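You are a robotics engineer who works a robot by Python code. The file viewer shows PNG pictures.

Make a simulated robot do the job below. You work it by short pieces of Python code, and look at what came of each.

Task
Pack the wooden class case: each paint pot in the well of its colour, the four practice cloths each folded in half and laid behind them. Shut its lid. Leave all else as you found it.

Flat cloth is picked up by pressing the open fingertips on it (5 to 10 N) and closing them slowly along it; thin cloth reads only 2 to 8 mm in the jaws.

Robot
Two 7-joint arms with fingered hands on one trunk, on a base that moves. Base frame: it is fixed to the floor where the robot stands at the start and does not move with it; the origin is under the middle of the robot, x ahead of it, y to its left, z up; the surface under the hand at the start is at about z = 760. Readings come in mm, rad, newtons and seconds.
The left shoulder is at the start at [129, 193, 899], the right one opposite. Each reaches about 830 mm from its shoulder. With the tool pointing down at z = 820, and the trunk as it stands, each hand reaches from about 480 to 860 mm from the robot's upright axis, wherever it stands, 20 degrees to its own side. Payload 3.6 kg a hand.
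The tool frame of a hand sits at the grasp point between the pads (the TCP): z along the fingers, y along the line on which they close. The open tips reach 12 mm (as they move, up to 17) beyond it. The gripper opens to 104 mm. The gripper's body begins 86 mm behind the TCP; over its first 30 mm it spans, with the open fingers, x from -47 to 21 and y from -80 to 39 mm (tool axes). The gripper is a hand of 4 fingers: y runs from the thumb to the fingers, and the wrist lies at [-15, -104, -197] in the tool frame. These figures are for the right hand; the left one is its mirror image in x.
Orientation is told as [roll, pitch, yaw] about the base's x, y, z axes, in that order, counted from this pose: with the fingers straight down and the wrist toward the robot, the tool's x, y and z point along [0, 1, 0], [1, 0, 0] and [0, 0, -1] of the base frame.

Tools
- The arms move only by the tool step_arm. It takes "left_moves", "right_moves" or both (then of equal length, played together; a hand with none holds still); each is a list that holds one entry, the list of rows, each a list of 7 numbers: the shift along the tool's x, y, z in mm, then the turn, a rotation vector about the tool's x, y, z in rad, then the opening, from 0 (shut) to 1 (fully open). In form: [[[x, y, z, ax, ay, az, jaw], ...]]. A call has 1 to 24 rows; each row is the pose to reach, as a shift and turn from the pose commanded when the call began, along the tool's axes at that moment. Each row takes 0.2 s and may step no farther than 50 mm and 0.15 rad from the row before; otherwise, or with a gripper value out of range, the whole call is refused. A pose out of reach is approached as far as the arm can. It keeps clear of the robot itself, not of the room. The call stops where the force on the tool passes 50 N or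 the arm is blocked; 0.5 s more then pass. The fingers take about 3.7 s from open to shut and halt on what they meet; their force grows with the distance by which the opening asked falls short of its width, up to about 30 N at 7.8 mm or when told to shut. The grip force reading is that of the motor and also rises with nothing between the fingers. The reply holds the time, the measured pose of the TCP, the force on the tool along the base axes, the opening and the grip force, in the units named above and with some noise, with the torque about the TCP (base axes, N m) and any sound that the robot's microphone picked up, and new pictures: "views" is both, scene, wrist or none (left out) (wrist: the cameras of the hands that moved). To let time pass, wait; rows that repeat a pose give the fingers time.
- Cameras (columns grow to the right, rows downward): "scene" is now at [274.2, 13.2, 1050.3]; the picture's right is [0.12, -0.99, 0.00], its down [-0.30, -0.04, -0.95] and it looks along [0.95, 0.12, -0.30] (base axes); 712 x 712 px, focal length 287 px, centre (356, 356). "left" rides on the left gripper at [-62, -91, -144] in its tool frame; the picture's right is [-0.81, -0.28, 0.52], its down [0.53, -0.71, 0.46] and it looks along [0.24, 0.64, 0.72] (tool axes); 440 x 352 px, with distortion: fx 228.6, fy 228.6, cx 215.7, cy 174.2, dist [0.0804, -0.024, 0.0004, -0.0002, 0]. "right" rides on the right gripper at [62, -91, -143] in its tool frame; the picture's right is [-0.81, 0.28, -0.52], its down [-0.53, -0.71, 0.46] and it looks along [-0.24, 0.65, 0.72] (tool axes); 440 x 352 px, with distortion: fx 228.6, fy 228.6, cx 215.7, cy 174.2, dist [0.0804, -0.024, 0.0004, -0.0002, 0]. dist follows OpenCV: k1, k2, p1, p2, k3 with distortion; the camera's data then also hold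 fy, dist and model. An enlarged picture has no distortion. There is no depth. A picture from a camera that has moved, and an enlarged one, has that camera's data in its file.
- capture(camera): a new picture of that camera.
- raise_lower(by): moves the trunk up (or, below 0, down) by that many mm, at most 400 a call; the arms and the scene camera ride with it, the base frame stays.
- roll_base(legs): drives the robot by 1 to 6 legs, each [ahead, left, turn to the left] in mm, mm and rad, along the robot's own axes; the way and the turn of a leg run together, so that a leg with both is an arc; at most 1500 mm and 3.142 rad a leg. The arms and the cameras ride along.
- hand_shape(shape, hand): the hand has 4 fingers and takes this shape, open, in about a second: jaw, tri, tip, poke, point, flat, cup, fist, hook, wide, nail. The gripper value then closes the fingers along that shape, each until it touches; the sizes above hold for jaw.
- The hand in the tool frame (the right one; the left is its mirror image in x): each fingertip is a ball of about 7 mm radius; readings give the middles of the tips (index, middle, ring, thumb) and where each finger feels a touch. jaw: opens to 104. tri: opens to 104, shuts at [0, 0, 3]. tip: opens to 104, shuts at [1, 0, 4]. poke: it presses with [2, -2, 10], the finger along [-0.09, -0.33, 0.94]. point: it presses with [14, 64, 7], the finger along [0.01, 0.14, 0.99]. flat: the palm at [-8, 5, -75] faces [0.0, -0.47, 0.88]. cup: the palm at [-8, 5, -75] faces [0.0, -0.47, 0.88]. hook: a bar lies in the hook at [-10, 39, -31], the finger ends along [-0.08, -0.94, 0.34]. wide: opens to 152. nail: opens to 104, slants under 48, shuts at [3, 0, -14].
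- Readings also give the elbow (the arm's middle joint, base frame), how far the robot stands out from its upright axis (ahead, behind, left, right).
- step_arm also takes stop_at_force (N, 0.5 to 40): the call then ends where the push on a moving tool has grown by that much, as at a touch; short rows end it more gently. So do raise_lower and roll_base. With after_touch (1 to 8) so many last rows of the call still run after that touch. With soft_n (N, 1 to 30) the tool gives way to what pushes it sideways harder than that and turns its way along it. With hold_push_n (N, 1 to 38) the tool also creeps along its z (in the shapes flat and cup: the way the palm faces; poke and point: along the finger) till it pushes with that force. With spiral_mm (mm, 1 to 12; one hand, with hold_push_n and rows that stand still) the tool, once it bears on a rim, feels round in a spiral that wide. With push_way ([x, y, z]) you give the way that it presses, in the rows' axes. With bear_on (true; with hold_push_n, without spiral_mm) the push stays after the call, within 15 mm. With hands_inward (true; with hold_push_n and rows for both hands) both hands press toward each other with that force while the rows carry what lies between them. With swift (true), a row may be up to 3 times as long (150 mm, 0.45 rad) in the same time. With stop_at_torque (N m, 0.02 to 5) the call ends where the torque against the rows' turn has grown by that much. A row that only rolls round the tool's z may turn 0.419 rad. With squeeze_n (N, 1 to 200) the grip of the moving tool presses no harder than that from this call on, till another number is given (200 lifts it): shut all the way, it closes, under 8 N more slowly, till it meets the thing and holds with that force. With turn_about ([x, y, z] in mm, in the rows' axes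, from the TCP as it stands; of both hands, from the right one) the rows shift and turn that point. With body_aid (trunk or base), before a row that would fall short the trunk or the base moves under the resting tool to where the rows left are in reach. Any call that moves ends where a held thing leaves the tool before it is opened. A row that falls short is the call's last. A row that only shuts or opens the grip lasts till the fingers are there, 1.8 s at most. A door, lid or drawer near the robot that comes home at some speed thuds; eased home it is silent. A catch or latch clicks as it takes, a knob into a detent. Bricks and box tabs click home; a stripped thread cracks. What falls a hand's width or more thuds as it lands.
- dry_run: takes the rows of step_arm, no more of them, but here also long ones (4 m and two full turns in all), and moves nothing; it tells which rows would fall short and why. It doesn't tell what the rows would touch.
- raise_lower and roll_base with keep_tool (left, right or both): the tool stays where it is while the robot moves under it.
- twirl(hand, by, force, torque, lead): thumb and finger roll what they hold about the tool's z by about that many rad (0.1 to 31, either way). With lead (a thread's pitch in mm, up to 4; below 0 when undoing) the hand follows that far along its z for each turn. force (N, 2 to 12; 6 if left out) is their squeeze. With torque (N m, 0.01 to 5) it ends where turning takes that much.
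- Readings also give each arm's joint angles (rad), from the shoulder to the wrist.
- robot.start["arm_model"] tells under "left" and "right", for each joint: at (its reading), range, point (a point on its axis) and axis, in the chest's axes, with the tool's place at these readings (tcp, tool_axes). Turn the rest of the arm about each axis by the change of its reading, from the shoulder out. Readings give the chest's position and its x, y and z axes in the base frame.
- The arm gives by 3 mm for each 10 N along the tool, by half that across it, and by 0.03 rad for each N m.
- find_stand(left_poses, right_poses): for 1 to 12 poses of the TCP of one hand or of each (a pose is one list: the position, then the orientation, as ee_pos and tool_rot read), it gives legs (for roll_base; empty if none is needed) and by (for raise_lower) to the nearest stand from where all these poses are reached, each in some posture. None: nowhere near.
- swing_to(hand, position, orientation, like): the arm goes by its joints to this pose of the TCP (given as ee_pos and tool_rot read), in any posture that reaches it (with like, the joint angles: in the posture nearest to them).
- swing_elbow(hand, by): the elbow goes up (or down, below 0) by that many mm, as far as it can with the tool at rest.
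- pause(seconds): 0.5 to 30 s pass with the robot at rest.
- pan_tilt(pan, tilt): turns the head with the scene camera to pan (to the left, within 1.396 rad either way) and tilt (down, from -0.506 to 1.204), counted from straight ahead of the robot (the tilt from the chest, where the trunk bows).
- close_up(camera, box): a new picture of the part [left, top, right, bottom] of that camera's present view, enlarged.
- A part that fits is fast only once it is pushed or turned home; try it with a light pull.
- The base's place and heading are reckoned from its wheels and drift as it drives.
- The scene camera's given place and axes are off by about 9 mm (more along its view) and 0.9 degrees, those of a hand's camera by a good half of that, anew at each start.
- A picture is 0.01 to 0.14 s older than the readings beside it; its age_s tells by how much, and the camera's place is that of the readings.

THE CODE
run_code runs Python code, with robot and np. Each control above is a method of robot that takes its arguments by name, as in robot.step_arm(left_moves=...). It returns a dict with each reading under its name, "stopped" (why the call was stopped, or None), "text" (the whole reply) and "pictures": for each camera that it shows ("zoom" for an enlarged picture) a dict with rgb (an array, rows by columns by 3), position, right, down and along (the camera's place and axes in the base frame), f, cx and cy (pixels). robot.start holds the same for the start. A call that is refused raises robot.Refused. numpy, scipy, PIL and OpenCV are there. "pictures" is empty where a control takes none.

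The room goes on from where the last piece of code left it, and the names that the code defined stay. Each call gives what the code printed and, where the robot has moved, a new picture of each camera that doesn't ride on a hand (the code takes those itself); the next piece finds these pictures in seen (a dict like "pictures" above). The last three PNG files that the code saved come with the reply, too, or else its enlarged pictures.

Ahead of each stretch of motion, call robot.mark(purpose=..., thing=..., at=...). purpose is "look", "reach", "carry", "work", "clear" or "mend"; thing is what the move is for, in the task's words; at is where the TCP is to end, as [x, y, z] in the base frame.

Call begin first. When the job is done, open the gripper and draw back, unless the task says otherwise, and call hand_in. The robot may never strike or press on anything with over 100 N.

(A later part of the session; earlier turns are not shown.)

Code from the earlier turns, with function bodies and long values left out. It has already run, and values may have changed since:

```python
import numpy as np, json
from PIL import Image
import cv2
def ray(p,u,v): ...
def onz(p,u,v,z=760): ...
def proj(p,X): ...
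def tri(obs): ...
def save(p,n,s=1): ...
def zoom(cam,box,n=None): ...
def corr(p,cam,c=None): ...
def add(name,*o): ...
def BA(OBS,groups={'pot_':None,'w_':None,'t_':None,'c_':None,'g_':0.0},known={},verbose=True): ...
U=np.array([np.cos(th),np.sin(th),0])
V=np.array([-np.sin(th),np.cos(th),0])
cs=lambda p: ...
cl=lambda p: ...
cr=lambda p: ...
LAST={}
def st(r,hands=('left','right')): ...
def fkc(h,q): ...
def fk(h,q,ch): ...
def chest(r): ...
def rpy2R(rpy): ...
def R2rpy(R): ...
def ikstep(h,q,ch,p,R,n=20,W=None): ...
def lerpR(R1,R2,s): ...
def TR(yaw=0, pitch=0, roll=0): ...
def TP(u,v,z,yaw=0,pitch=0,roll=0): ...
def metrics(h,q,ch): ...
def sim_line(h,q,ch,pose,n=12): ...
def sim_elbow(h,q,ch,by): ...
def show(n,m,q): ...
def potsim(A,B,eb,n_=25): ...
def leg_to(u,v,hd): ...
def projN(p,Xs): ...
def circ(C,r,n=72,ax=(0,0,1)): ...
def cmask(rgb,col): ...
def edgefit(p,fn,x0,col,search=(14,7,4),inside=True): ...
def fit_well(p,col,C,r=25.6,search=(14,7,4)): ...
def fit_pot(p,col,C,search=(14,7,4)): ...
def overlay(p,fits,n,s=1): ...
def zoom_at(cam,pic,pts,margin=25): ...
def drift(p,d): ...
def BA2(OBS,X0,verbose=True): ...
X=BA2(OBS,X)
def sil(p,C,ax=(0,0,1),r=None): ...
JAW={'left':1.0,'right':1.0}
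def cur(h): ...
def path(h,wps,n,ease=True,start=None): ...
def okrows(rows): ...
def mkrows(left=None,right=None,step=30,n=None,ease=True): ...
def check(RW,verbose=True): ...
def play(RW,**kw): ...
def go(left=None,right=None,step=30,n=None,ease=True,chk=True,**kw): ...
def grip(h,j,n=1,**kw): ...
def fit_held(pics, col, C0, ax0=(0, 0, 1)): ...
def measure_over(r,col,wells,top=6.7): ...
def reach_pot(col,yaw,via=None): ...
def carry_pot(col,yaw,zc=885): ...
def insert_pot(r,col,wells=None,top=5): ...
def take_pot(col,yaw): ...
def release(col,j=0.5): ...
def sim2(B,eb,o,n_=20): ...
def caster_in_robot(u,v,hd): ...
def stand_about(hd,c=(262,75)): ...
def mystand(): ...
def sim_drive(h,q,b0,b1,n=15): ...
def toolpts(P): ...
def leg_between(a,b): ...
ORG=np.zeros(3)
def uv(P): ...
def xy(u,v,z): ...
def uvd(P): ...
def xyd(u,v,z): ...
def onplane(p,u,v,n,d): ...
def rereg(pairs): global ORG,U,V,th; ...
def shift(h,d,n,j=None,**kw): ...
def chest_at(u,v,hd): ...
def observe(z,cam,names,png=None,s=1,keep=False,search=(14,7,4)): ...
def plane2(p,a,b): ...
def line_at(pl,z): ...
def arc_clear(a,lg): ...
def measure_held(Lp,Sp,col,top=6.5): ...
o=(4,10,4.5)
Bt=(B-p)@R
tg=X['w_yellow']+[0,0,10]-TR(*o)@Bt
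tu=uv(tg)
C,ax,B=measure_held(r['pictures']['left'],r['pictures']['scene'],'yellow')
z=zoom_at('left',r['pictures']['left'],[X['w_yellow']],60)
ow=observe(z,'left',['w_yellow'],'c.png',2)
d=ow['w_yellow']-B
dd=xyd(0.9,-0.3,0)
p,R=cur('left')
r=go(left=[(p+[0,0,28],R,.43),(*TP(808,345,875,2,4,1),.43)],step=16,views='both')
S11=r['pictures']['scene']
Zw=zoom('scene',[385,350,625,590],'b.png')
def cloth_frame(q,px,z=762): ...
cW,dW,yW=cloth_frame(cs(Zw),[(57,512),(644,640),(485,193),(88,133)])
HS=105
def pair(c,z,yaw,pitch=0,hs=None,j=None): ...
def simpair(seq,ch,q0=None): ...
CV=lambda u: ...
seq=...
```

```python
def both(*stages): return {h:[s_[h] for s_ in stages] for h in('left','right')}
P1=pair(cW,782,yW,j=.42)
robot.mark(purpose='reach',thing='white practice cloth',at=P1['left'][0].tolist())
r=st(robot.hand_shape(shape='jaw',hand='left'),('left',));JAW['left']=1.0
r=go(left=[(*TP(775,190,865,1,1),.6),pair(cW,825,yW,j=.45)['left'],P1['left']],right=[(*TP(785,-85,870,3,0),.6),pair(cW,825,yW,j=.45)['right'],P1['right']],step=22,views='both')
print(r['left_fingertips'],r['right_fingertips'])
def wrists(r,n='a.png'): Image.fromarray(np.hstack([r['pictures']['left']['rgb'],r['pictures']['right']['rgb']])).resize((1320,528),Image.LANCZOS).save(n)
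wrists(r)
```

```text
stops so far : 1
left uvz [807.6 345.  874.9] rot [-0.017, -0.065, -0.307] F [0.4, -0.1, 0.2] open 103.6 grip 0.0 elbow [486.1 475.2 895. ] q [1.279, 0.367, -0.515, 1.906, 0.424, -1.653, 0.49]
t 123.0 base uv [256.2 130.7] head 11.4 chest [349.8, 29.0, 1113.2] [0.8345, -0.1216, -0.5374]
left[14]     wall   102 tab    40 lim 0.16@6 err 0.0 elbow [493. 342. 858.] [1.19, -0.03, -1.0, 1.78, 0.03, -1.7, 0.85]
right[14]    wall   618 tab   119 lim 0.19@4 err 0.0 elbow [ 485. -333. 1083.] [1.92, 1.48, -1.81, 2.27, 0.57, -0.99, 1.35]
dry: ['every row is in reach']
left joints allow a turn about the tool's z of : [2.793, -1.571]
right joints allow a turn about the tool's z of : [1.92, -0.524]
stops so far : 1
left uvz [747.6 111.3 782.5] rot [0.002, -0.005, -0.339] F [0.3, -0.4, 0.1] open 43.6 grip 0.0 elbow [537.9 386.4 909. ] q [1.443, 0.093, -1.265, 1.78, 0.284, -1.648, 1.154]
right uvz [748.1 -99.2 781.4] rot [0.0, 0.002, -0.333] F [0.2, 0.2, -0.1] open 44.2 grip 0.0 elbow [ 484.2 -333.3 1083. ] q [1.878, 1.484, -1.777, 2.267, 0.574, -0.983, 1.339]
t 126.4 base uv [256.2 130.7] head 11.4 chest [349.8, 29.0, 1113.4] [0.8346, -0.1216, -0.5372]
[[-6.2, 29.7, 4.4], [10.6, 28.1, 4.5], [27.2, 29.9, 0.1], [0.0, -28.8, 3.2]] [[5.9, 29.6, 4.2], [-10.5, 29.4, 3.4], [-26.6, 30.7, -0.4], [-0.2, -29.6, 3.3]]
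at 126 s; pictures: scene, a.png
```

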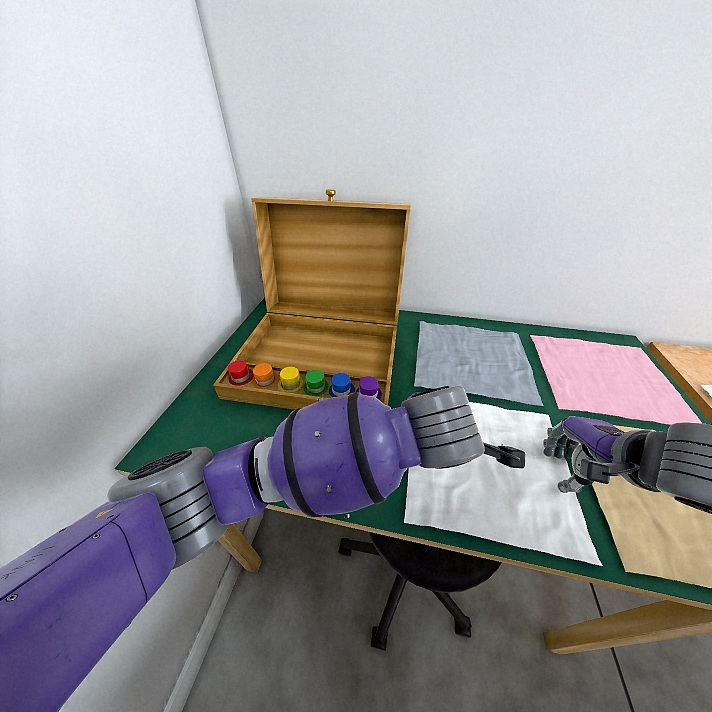

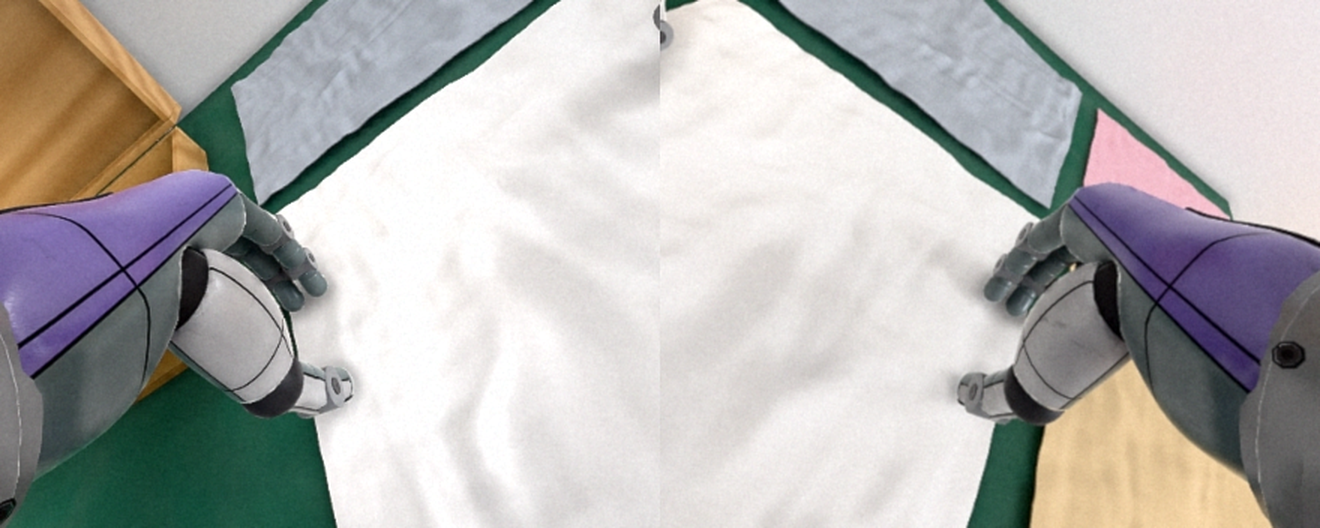

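```python
robot.mark(purpose='work',thing='white practice cloth',at=(cur('left')[0]-[0,0,10]).tolist())
r=grip(['left','right'],.42,6,hold_push_n=7,views='wrist')
print(r['left_fingertips'],r['right_fingertips'],r['left_ft_torque'],r['right_ft_torque']);wrists(r)
```

```text
left_mean force : [0.41, 0.12, 3.13]
right_mean force : [-0.02, -0.4, 3.36]
left joints allow a turn about the tool's z of : [2.618, -0.698]
right joints allow a turn about the tool's z of : [1.92, -0.524]
stops so far : 1
left uvz [747.5 110.9 772.6] rot [-0.002, -0.003, -0.339] F [0.5, 0.6, 7.2] open 44.0 grip 0.1 elbow [534.7 386.4 905. ] q [1.426, 0.094, -1.272, 1.763, 0.272, -1.62, 1.154]
right uvz [748.6 -98.7 772.1] rot [0.0, -0.003, -0.332] F [-0.4, -0.7, 9.4] open 44.4 grip 0.1 elbow [ 487.6 -331.  1080. ] q [1.854, 1.468, -1.784, 2.248, 0.536, -0.965, 1.367]
t 128.0 base uv [256.2 130.7] head 11.4 chest [348.9, 29.6, 1113.5] [0.8351, -0.1219, -0.5364]
[[-6.2, 29.7, 4.4], [11.6, 28.4, 3.9], [27.2, 29.9, 0.1], [-0.3, -31.0, 3.4]] [[5.9, 29.6, 4.2], [-11.4, 28.0, 4.3], [-26.6, 30.7, -0.4], [-0.2, -29.6, 3.3]] [0.05, -0.03, 0.01] [0.0, 0.18, -0.03]
at 128 s; pictures: scene, a.png
```

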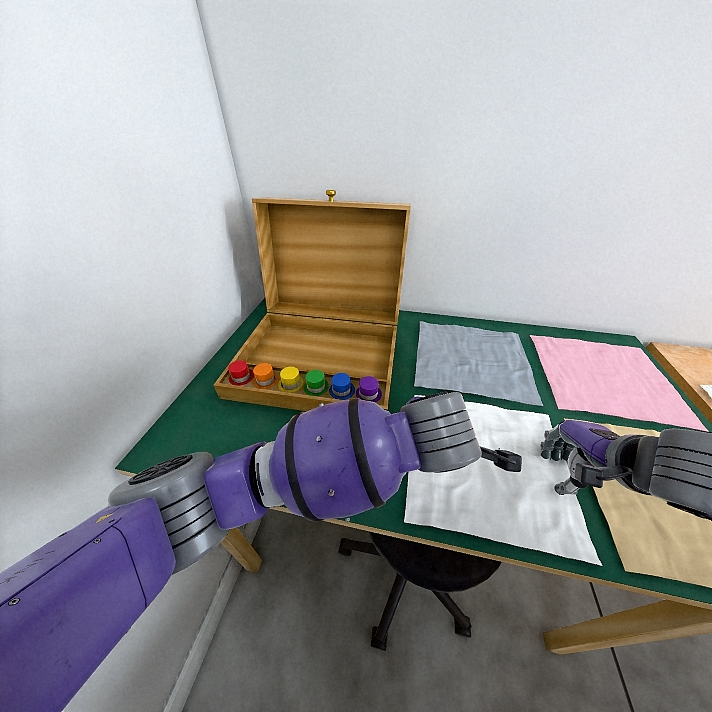

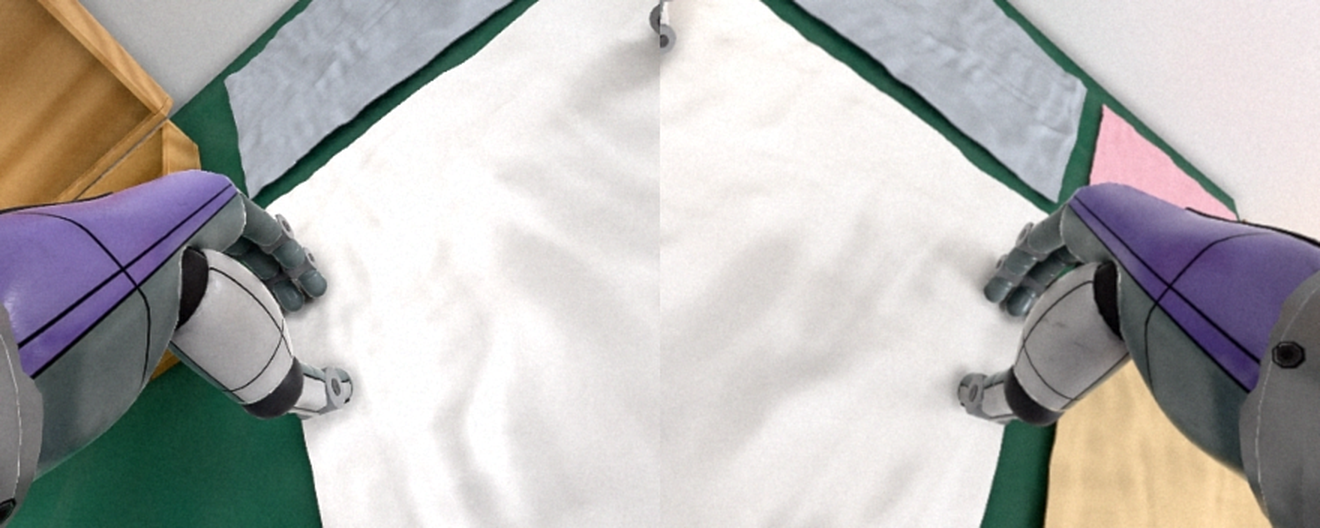

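```python
def closing(j0,n=10,hold=3): return np.array([[0,0,0,0,0,0,j] for j in list(np.linspace(j0,0,n+1)[1:])+[0]*hold],float)
r=play({h:closing(.42) for h in('left','right')},hold_push_n=7,squeeze_n=200,views='both')
print(r['left_fingertips'],r['right_fingertips']);wrists(r)
save(zoom('scene',[385,350,625,590]),'b.png')
```

```text
STOPPED: stopped in row 5 (left hand): the held thing left the tool; the commanded pose is now the measured one
left_mean force : [2.81, -1.08, 5.98]
right_mean force : [1.62, -0.36, 5.83]
left joints allow a turn about the tool's z of : [2.618, -0.698]
right joints allow a turn about the tool's z of : [1.92, -0.524]
stops so far : 1
stopped in row 5 (left hand) : the held thing left the tool; the commanded pose is now the measured one
left uvz [749.3 110.8 771.9] rot [0.0, -0.011, -0.339] F [0.5, -0.2, 0.2] open 17.6 grip 20.7 elbow [534.7 386.4 905. ] q [1.428, 0.094, -1.274, 1.761, 0.265, -1.616, 1.154]
right uvz [749.3 -98.5 770.7] rot [0.0, -0.005, -0.33] F [0.3, 0.0, 0.0] open 15.0 grip 22.8 elbow [ 487.6 -331.  1079. ] q [1.847, 1.468, -1.784, 2.248, 0.529, -0.962, 1.37]
t 130.0 base uv [256.1 130.8] head 11.4 chest [349.7, 29.1, 1113.3] [0.8346, -0.1217, -0.5373]
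[[-6.1, 9.4, 1.6], [11.3, 18.5, 1.9], [26.9, 15.5, -0.2], [-1.1, -1.3, -2.2]] [[5.9, 12.0, 1.6], [-10.9, 11.1, -0.3], [-26.3, 13.6, -0.5], [1.1, 3.2, -4.5]]
at 131 s; pictures: scene, a.png, b.png
```

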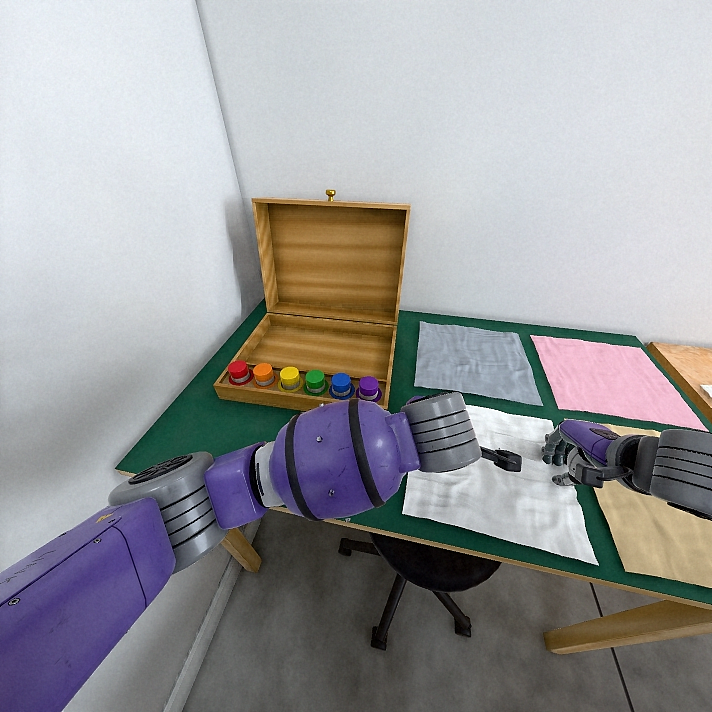

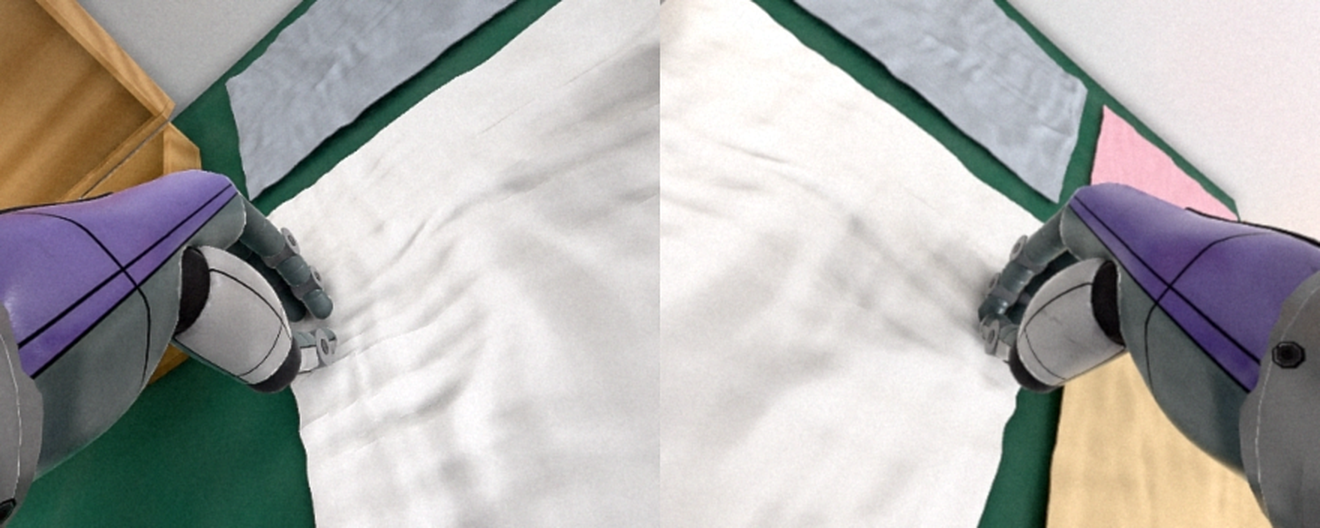

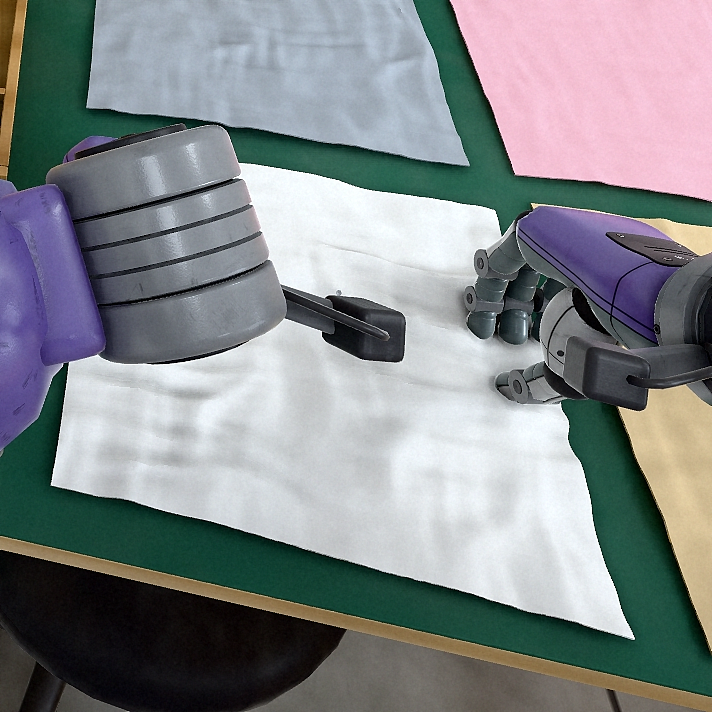

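```python
rl=robot.close_up(camera='left',box=[150,150,290,262]);save(rl['pictures']['zoom'],'a.png',2)
rr_=robot.close_up(camera='right',box=[150,150,290,262]);save(rr_['pictures']['zoom'],'b.png',2)
zs=zoom('scene',[520,430,600,510]);im=zs['rgb'].copy();p,R=cur('right')
for a in projN(cs(zs),np.array(LAST['right_fingertips'])@R.T+p): cv2.circle(im,tuple(np.round(a).astype(int)),4,(255,255,0),-1)
Image.fromarray(im).save('c.png')
print(rl.keys());print(r['text'])
```

```text
dict_keys(['stopped', 'text', '3.16 times; it has an f, cx and cy of its own', 'pictures'])
time_s: 130.0
left_ee_pos: [744.7, -147.6, 771.9]
left_tool_rot: [0.0, -0.011, -0.339]
left_wrist_force: [0.5, -0.2, 0.2]
left_mean force: [2.81, -1.08, 5.98]
left_ft_torque: [0.03, 0.06, -0.02]
left_opening: 17.6
left_grip_force: 20.7
left_shape: jaw
left_fingertips: [[-6.1, 9.4, 1.6], [11.3, 18.5, 1.9], [26.9, 15.5, -0.2], [-1.1, -1.3, -2.2]]
left_joint angles: [1.428, 0.094, -1.274, 1.761, 0.265, -1.616, 1.154]
left_elbow: [635.0, 184.0, 905.0]
right_ee_pos: [674.5, -344.8, 770.7]
right_tool_rot: [0.0, -0.005, -0.33]
right_wrist_force: [0.3, 0.0, 0.0]
right_mean force: [1.62, -0.36, 5.83]
right_ft_torque: [0.01, 0.04, 0.01]
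right_opening: 15.0
right_grip_force: 22.8
right_shape: jaw
right_fingertips: [[5.9, 12.0, 1.6], [-10.9, 11.1, -0.3], [-26.3, 13.6, -0.5], [1.1, 3.2, -4.5]]
right_joint angles: [1.847, 1.468, -1.784, 2.248, 0.529, -0.962, 1.37]
right_elbow: [350.0, -476.0, 1079.0]
left joints allow a turn about the tool's z of: [2.618, -0.698]
right joints allow a turn about the tool's z of: [1.92, -0.524]
trunk travel left (down, up): [-334.0, 202.0]
robot x, y, heading: [286.8, 36.7, -0.144]
stands out: [540.0, 280.0, 260.0, 570.0]
chest position: [349.7, 29.1, 1113.3]
chest axes: [[0.8346, -0.1217, -0.5373], [0.1443, 0.9895, 0.0], [0.5317, -0.0775, 0.8434]]
head pan, tilt: [-0.002, 0.719]
stops so far: 1
stopped in row 5 (left hand): the held thing left the tool; the commanded pose is now the measured one
at 131 s; pictures: a.png, b.png, c.png
```

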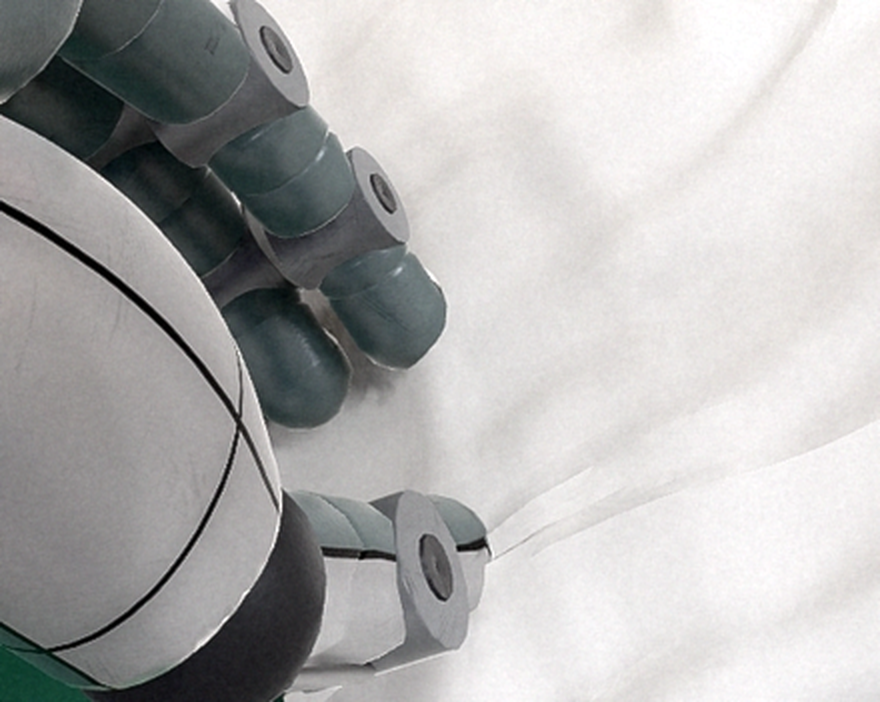

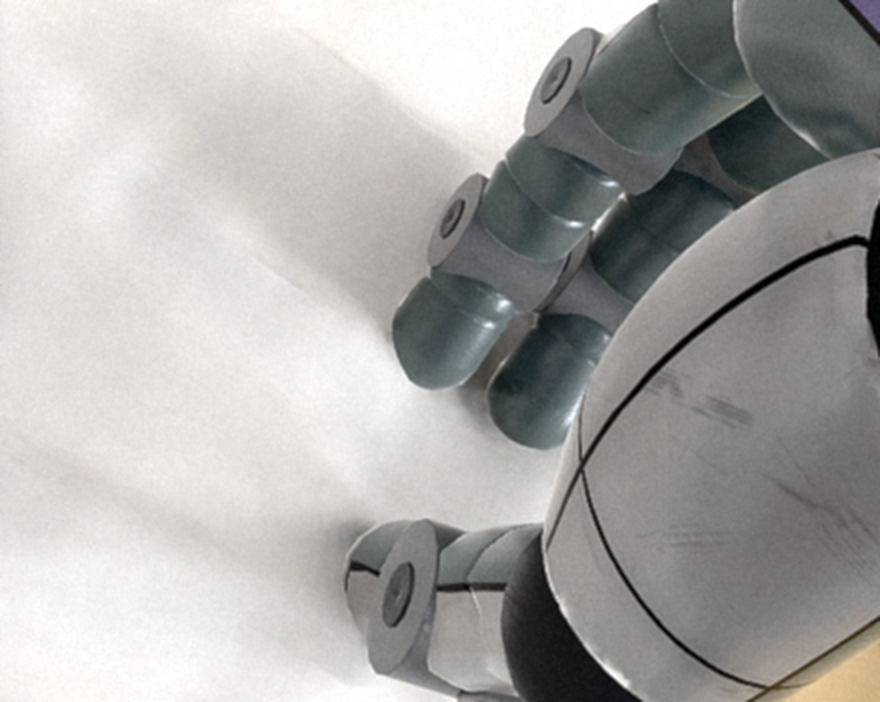

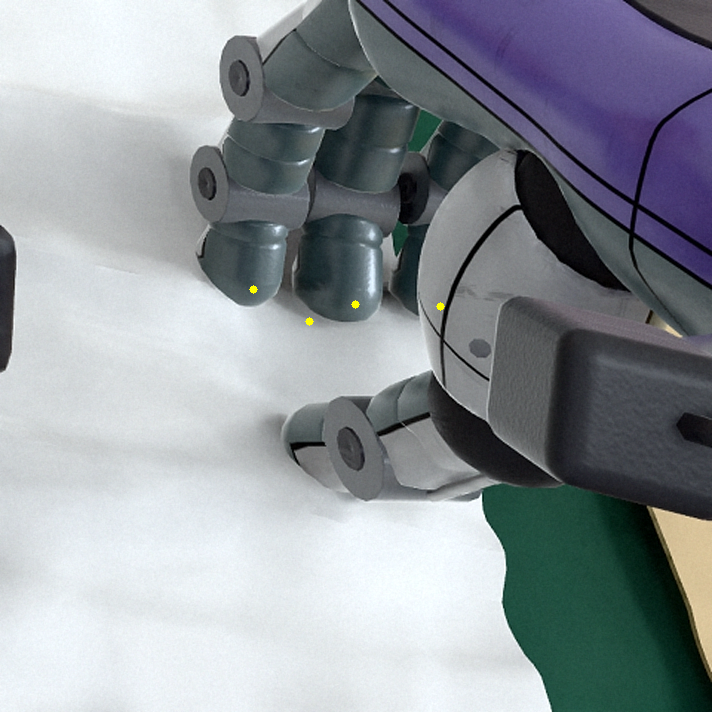

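```python
Lp=robot.capture(camera='left')['pictures']['left'];Rp=robot.capture(camera='right')['pictures']['right']
Zw2=zoom('scene',[385,350,625,590],'b.png')
print([uv(onz(cs(Zw2),*a,762)) for a in[(51,485),(634,639),(496,210)]])
def topview(p,u0,u1,v0,v1,z=762,s=2):
    uu,vv=np.meshgrid(np.arange(u1,u0,-1/s),np.arange(v1,v0,-1/s),indexing='ij')
    P=ORG+uu[...,None]*U+vv[...,None]*V+np.array([0,0,z]);d=(P-p['position'])@p['along']
    px=projN(p,P.reshape(-1,3)).reshape(*uu.shape,2).astype(np.float32);px[d<20]=-10
    im=cv2.remap(p['rgb'],px[...,0],px[...,1],cv2.INTER_CUBIC)
    for u_ in range(int(np.ceil(u0/50)*50),int(u1),50):
        y=int((u1-u_)*s);cv2.line(im,(0,y),(12,y),(255,0,0),1);cv2.putText(im,str(u_),(14,y+4),0,.4,(255,0,0),1)
    for v_ in range(int(np.ceil(v0/50)*50),int(v1),50):
        x=int((v1-v_)*s);cv2.line(im,(x,0),(x,12),(255,0,0),1);cv2.putText(im,str(v_),(x-12,24),0,.4,(255,0,0),1)
    return im
Image.fromarray(np.hstack([topview(cl(Lp),600,920,-150,170),topview(cr(Rp),600,920,-150,170)])).save('a.png')
```

```text
[array([633. , 141.4, 762. ]), array([ 621.8, -120.1,  762. ]), array([ 860.8, -128.8,  762. ])]
at 131 s; pictures: b.png, a.png
```

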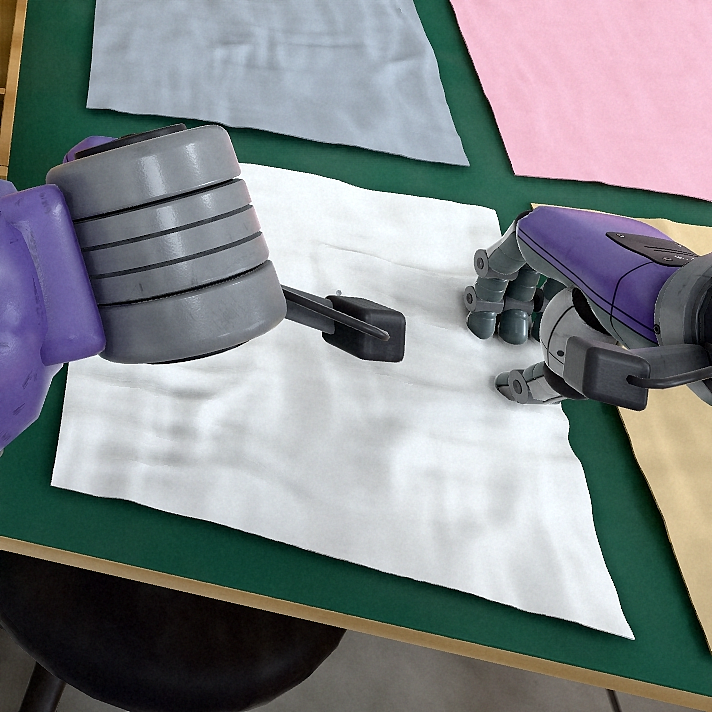

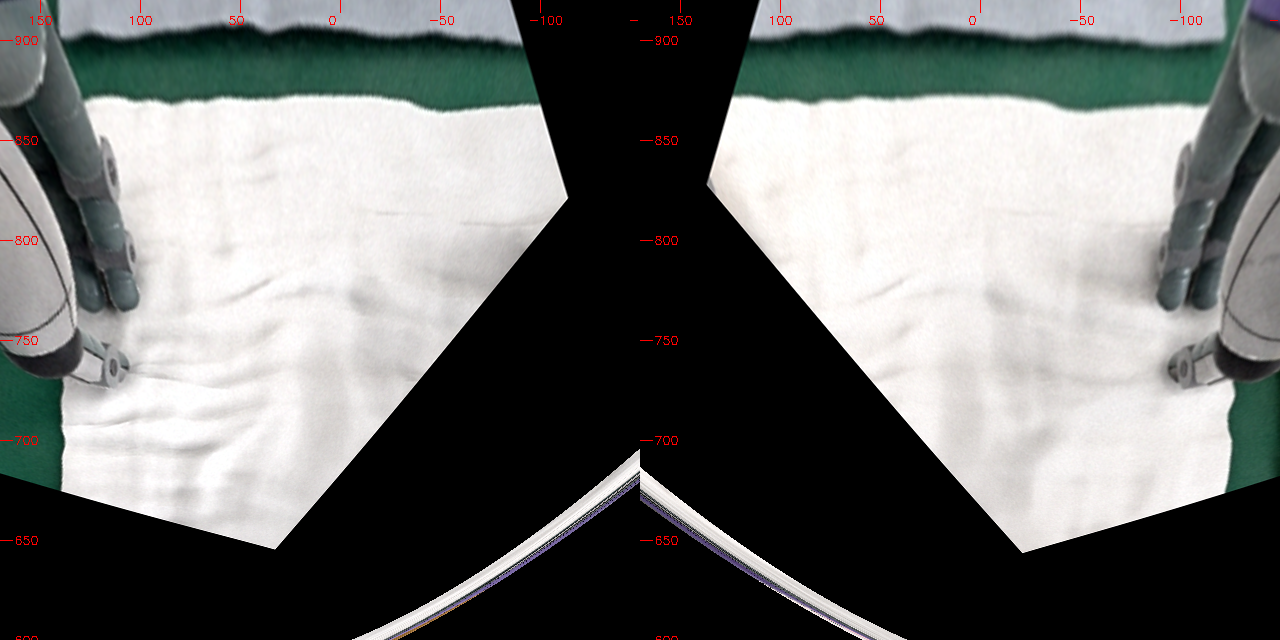

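```python
rows=lambda dy:np.array([[0,dy,0,0,0,0,.21]]*3+[[0,dy,0,0,0,0,0]]*7,float)
r=play({'left':rows(1.5),'right':rows(-4)},hold_push_n=6,views='both')
print(r['left_fingertips'],r['right_fingertips'])
def pinchzoom(n='a.png'):
    a=zoom('left',[140,140,300,268]);b=zoom('right',[140,140,300,268]);Image.fromarray(np.hstack([a['rgb'],b['rgb']])).resize((1320,528),Image.LANCZOS).save(n)
pinchzoom();Zw2=zoom('scene',[385,350,625,590],'b.png')
```

```text
left_mean force : [0.0, -0.04, 5.99]
left_touch : [None, None, None, [-3.1, -22.0, 11.9]]
right_mean force : [-0.93, -0.77, 5.88]
left joints allow a turn about the tool's z of : [2.618, -0.698]
right joints allow a turn about the tool's z of : [1.92, -0.524]
stops so far : 1
left uvz [750.5 109.6 773.1] rot [-0.002, -0.007, -0.339] F [0.3, 0.1, 5.4] open 22.0 grip 0.1 elbow [535.4 384.5 905. ] q [1.428, 0.089, -1.269, 1.752, 0.269, -1.614, 1.148]
right uvz [745.4 -99.7 771.4] rot [0.0, -0.009, -0.333] F [-0.7, -1.8, 5.0] open 1.6 grip 30.3 elbow [ 483.9 -332.3 1080. ] q [1.836, 1.478, -1.777, 2.262, 0.515, -0.965, 1.381]
t 137.8 base uv [256.2 130.7] head 11.4 chest [349.2, 29.2, 1113.4] [0.8349, -0.1217, -0.5368]
[[-6.9, 17.6, 2.7], [11.8, 17.6, 4.0], [27.8, 18.0, -0.2], [-0.1, -18.9, 2.9]] [[3.0, 13.4, 3.3], [-9.8, -6.6, -0.8], [-26.9, 2.7, 1.1], [3.4, 6.6, -1.7]]
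at 138 s; pictures: scene, a.png, b.png
```

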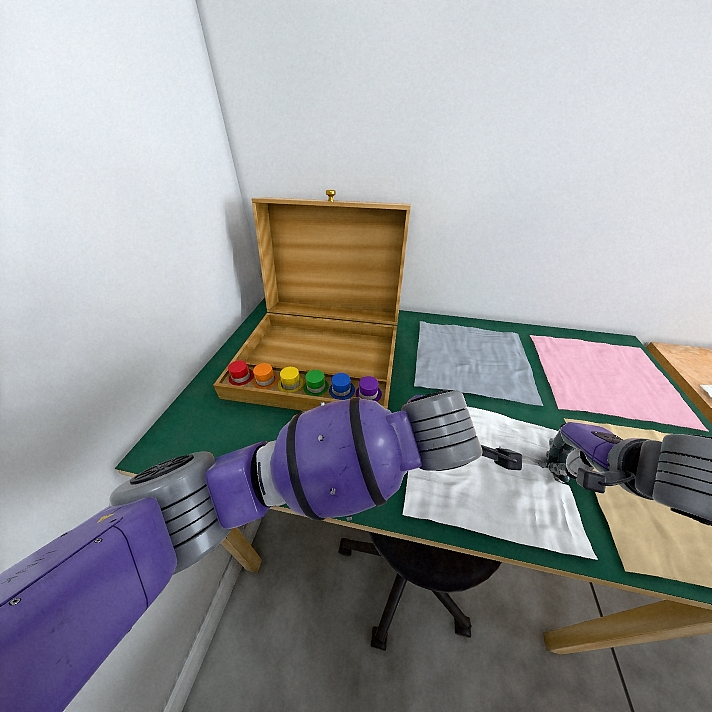

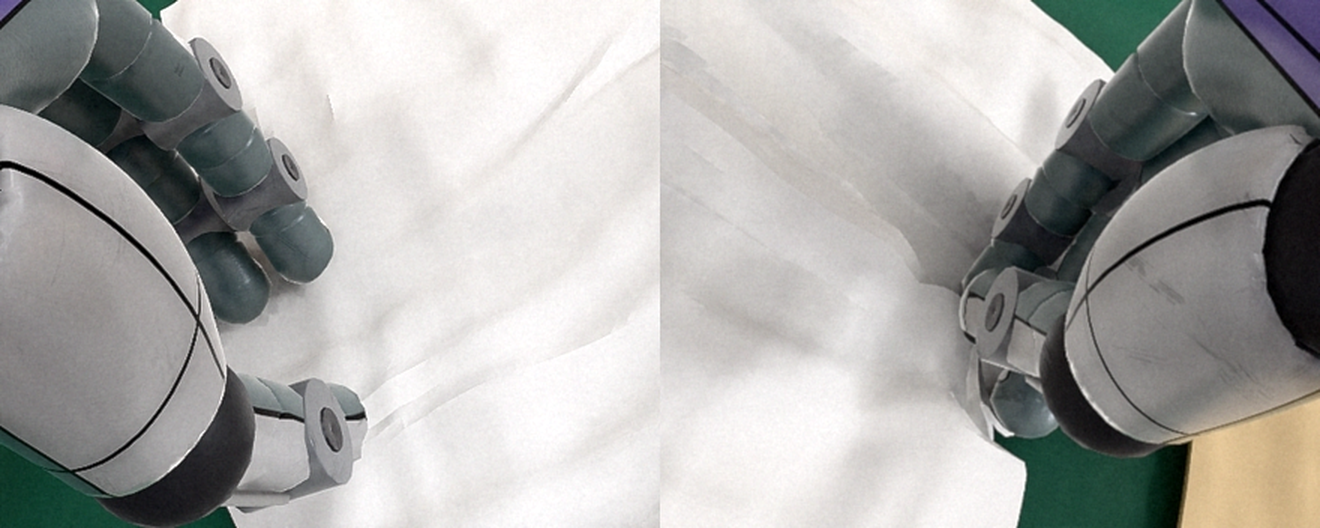

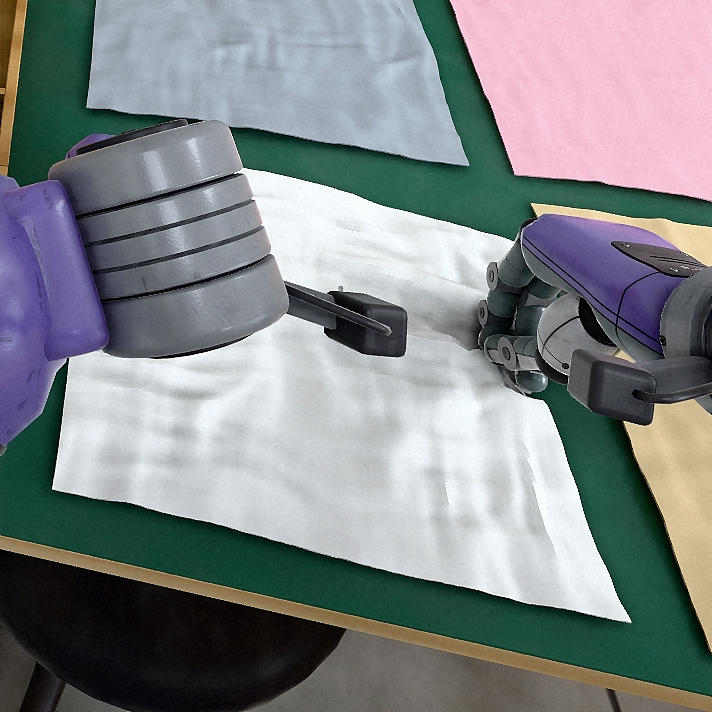

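```python
r=play({'left':np.array([[0,0,0,0,0,0,0]]*6,float)},hold_push_n=6,views='both')
print(r['left_fingertips'],r['right_fingertips'],r['right_opening'],r['right_wrist_force'])
pinchzoom()
```

```text
left_mean force : [0.22, 0.09, 5.98]
left_touch : [None, None, None, [-2.8, -23.6, 12.2]]
right_mean force : [-0.4, -1.76, 4.75]
left joints allow a turn about the tool's z of : [2.618, -0.698]
stops so far : 1
left uvz [750.6 109.4 773. ] rot [-0.002, -0.01, -0.34] F [0.2, -0.7, 5.8] open 22.0 grip 0.1 elbow [535.4 384.5 905. ] q [1.428, 0.089, -1.271, 1.754, 0.265, -1.613, 1.148]
t 139.4 base uv [256.2 130.7] head 11.4 chest [349.2, 29.1, 1113.4] [0.8349, -0.1218, -0.5367]
[[-6.9, 17.6, 2.7], [11.8, 17.6, 4.0], [27.8, 18.0, -0.2], [-0.1, -18.9, 2.9]] [[3.0, 13.4, 3.3], [-9.8, -6.6, -0.8], [-26.9, 2.7, 1.1], [3.4, 6.6, -1.7]] 1.6 [-0.4, -1.7, 4.8]
at 139 s; pictures: scene, a.png
```

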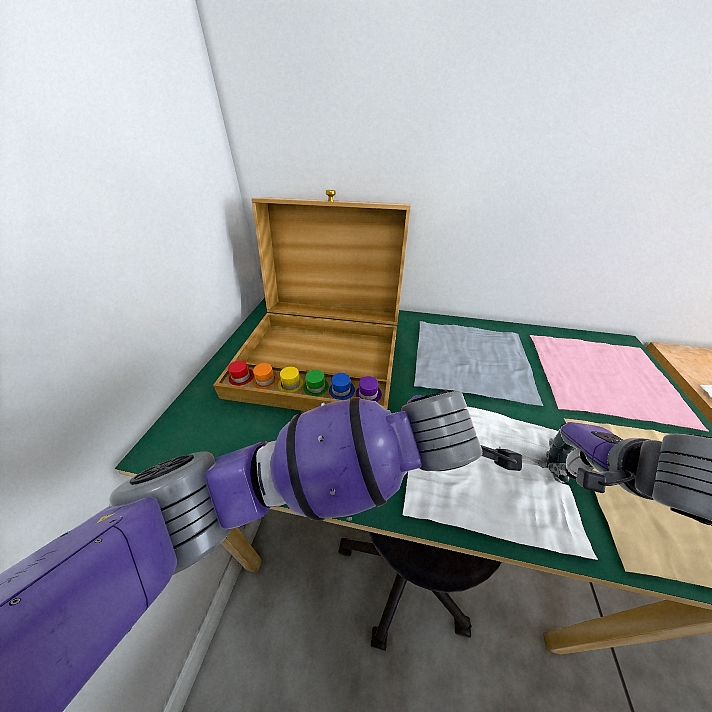

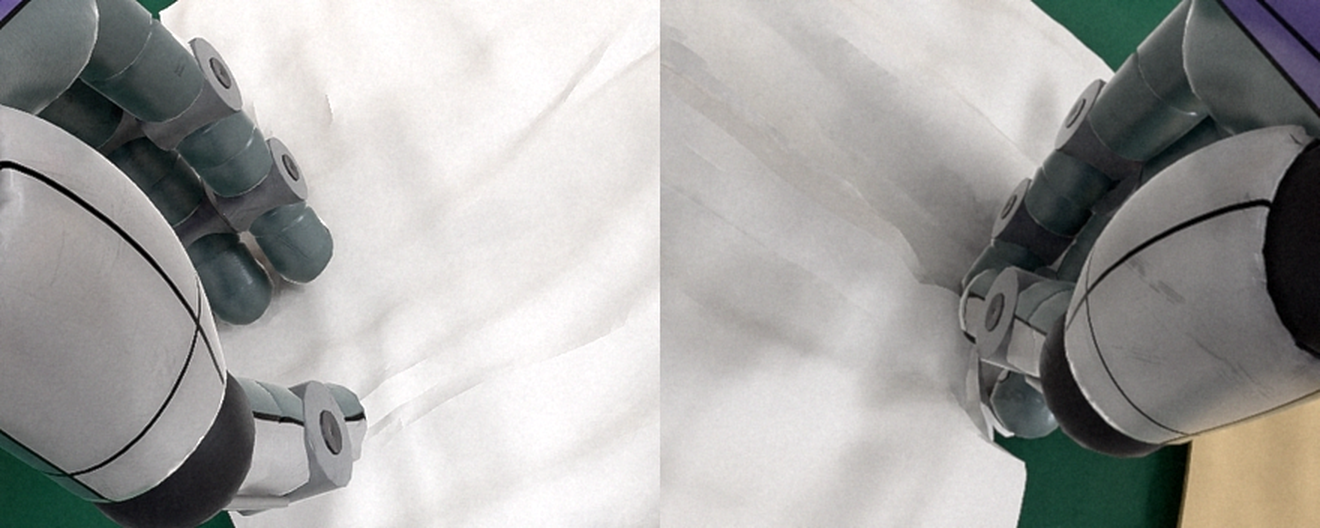

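```python
robot.mark(purpose='mend',thing='white practice cloth',at=cur('left')[0].tolist())
r=play({'left':np.array([[0,0,-2,0,0,0,.29]]*2,float)})
print(r['left_fingertips'])
r=play({'left':np.array([[0,0,0,0,0,0,.29]]*4+[[0,0,0,0,0,0,0]]*7,float)},hold_push_n=6,views='both')
print(r['left_fingertips'],r['right_fingertips'],r['right_opening'],r['right_wrist_force'])
pinchzoom()
```

```text
left joints allow a turn about the tool's z of : [2.618, -0.698]
stops so far : 1
left uvz [750.8 110.7 772.9] rot [0.0, -0.011, -0.339] F [0.8, -0.3, 3.2] open 32.6 grip 6.5 elbow [535.  385.4 905. ] q [1.428, 0.093, -1.269, 1.756, 0.265, -1.614, 1.148]
t 140.3 base uv [256.2 130.7] head 11.4 chest [349.4, 29.1, 1113.4] [0.8348, -0.1217, -0.5369]
[[-5.7, 21.9, 3.8], [10.5, 24.4, 4.1], [27.2, 23.3, -0.6], [-1.1, -23.6, 3.5]]
STOPPED: stopped in row 3 (left hand): the held thing left the tool; the commanded pose is now the measured one
left_mean force : [1.07, -0.69, 1.59]
right_mean force : [-0.97, -1.71, 5.22]
left joints allow a turn about the tool's z of : [2.618, -0.698]
stops so far : 1
stopped in row 3 (left hand) : the held thing left the tool; the commanded pose is now the measured one
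left uvz [750.7 110.7 772.8] rot [0.0, -0.011, -0.339] F [0.3, -0.4, 2.9] open 29.6 grip 0.0 elbow [535.  385.4 905. ] q [1.426, 0.093, -1.269, 1.756, 0.265, -1.614, 1.147]
t 141.2 base uv [256.2 130.8] head 11.4 chest [349.5, 29.2, 1113.4] [0.8347, -0.1216, -0.537]
[[-5.7, 21.9, 3.8], [10.4, 20.5, 4.5], [27.2, 23.3, -0.6], [-0.6, -21.4, 2.4]] [[3.0, 13.4, 3.2], [-9.8, -6.6, -0.8], [-26.9, 2.7, 1.1], [3.4, 6.6, -1.7]] 1.6 [0.4, -0.2, 0.5]
at 141 s; pictures: scene, a.png
```

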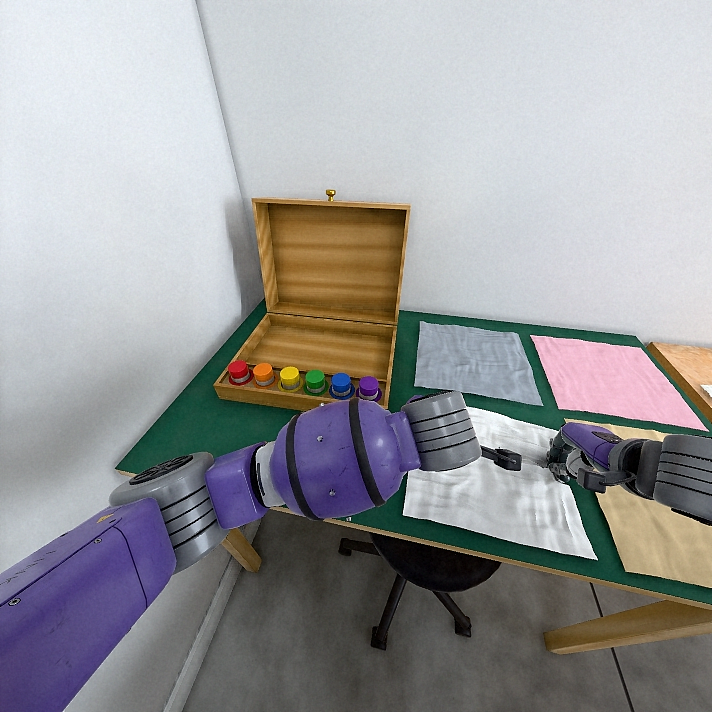

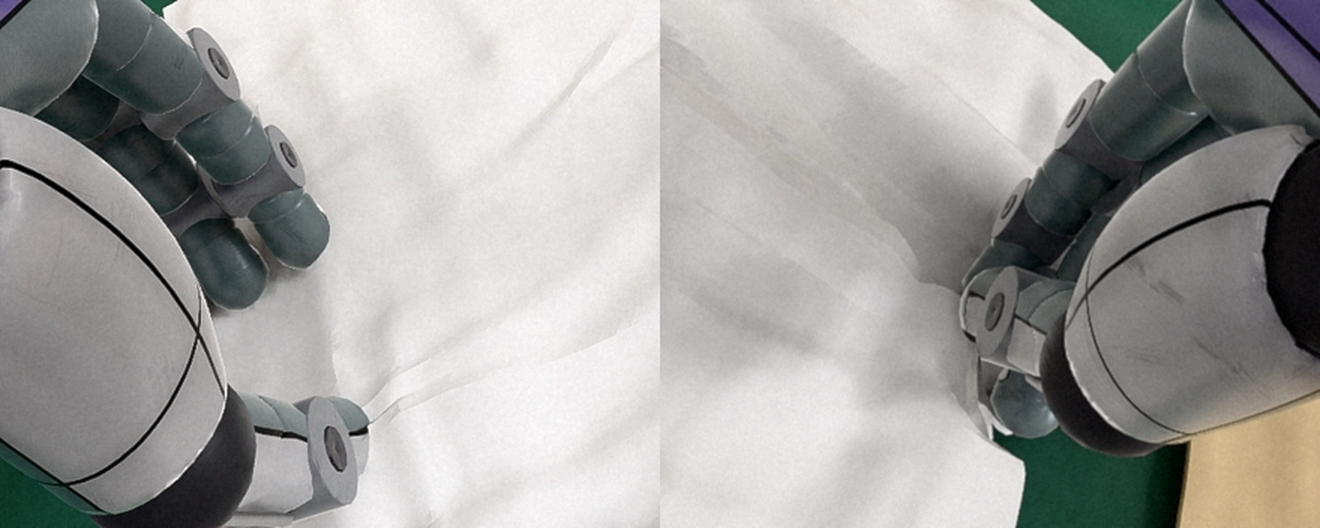

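```python
r=play({'left':np.array([[0,0,-4,0,0,0,.29],[0,0,-4.5,0,0,0,.36],[0,0,-4.5,0,0,0,.36]],float)})
print(r['left_fingertips'])
assert r['left_grip_force']<1
robot.mark(purpose='work',thing='white practice cloth',at=(cur('left')[0]-[0,0,4]).tolist())
r=play({'left':np.array([[0,0,0,0,0,0,.36]]*5+[[0,0,0,0,0,0,0]]*8,float)},hold_push_n=6,views='both')
print(r['left_fingertips'],r['right_fingertips'],r['right_opening'],r['right_wrist_force'])
pinchzoom();Zw2=zoom('scene',[385,350,625,590],'b.png')
```

```text
left joints allow a turn about the tool's z of : [2.618, -0.698]
stops so far : 1
left uvz [751.3 111.  776.1] rot [0.0, -0.009, -0.339] F [0.4, -0.2, -0.2] open 38.0 grip 0.0 elbow [536.  385.8 906. ] q [1.429, 0.091, -1.262, 1.759, 0.271, -1.623, 1.143]
t 142.4 base uv [256.2 130.7] head 11.4 chest [349.7, 29.0, 1113.4] [0.8346, -0.1216, -0.5372]
[[-6.3, 25.6, 4.0], [11.6, 25.7, 4.5], [27.1, 26.1, 0.5], [0.1, -25.7, 3.0]]
left_mean force : [0.23, -0.16, 5.49]
right_mean force : [0.28, -0.07, 0.41]
left joints allow a turn about the tool's z of : [2.618, -1.571]
stops so far : 1
left uvz [752.1 110.2 772.8] rot [0.0, -0.012, -0.339] F [0.5, -0.2, 7.0] open 0.0 grip 30.1 elbow [534.4 384.1 904. ] q [1.424, 0.089, -1.265, 1.751, 0.26, -1.611, 1.143]
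t 147.1 base uv [256.2 130.7] head 11.4 chest [349.3, 29.3, 1113.4] [0.8349, -0.1217, -0.5368]
[[-1.5, 11.6, 3.2], [11.0, -0.1, 2.8], [28.2, 2.6, 1.0], [-0.9, -1.1, 2.0]] [[3.0, 13.4, 3.2], [-9.8, -6.6, -0.8], [-26.9, 2.7, 1.1], [3.4, 6.6, -1.7]] 1.4 [0.5, 0.1, 0.2]
at 147 s; pictures: scene, a.png, b.png
```

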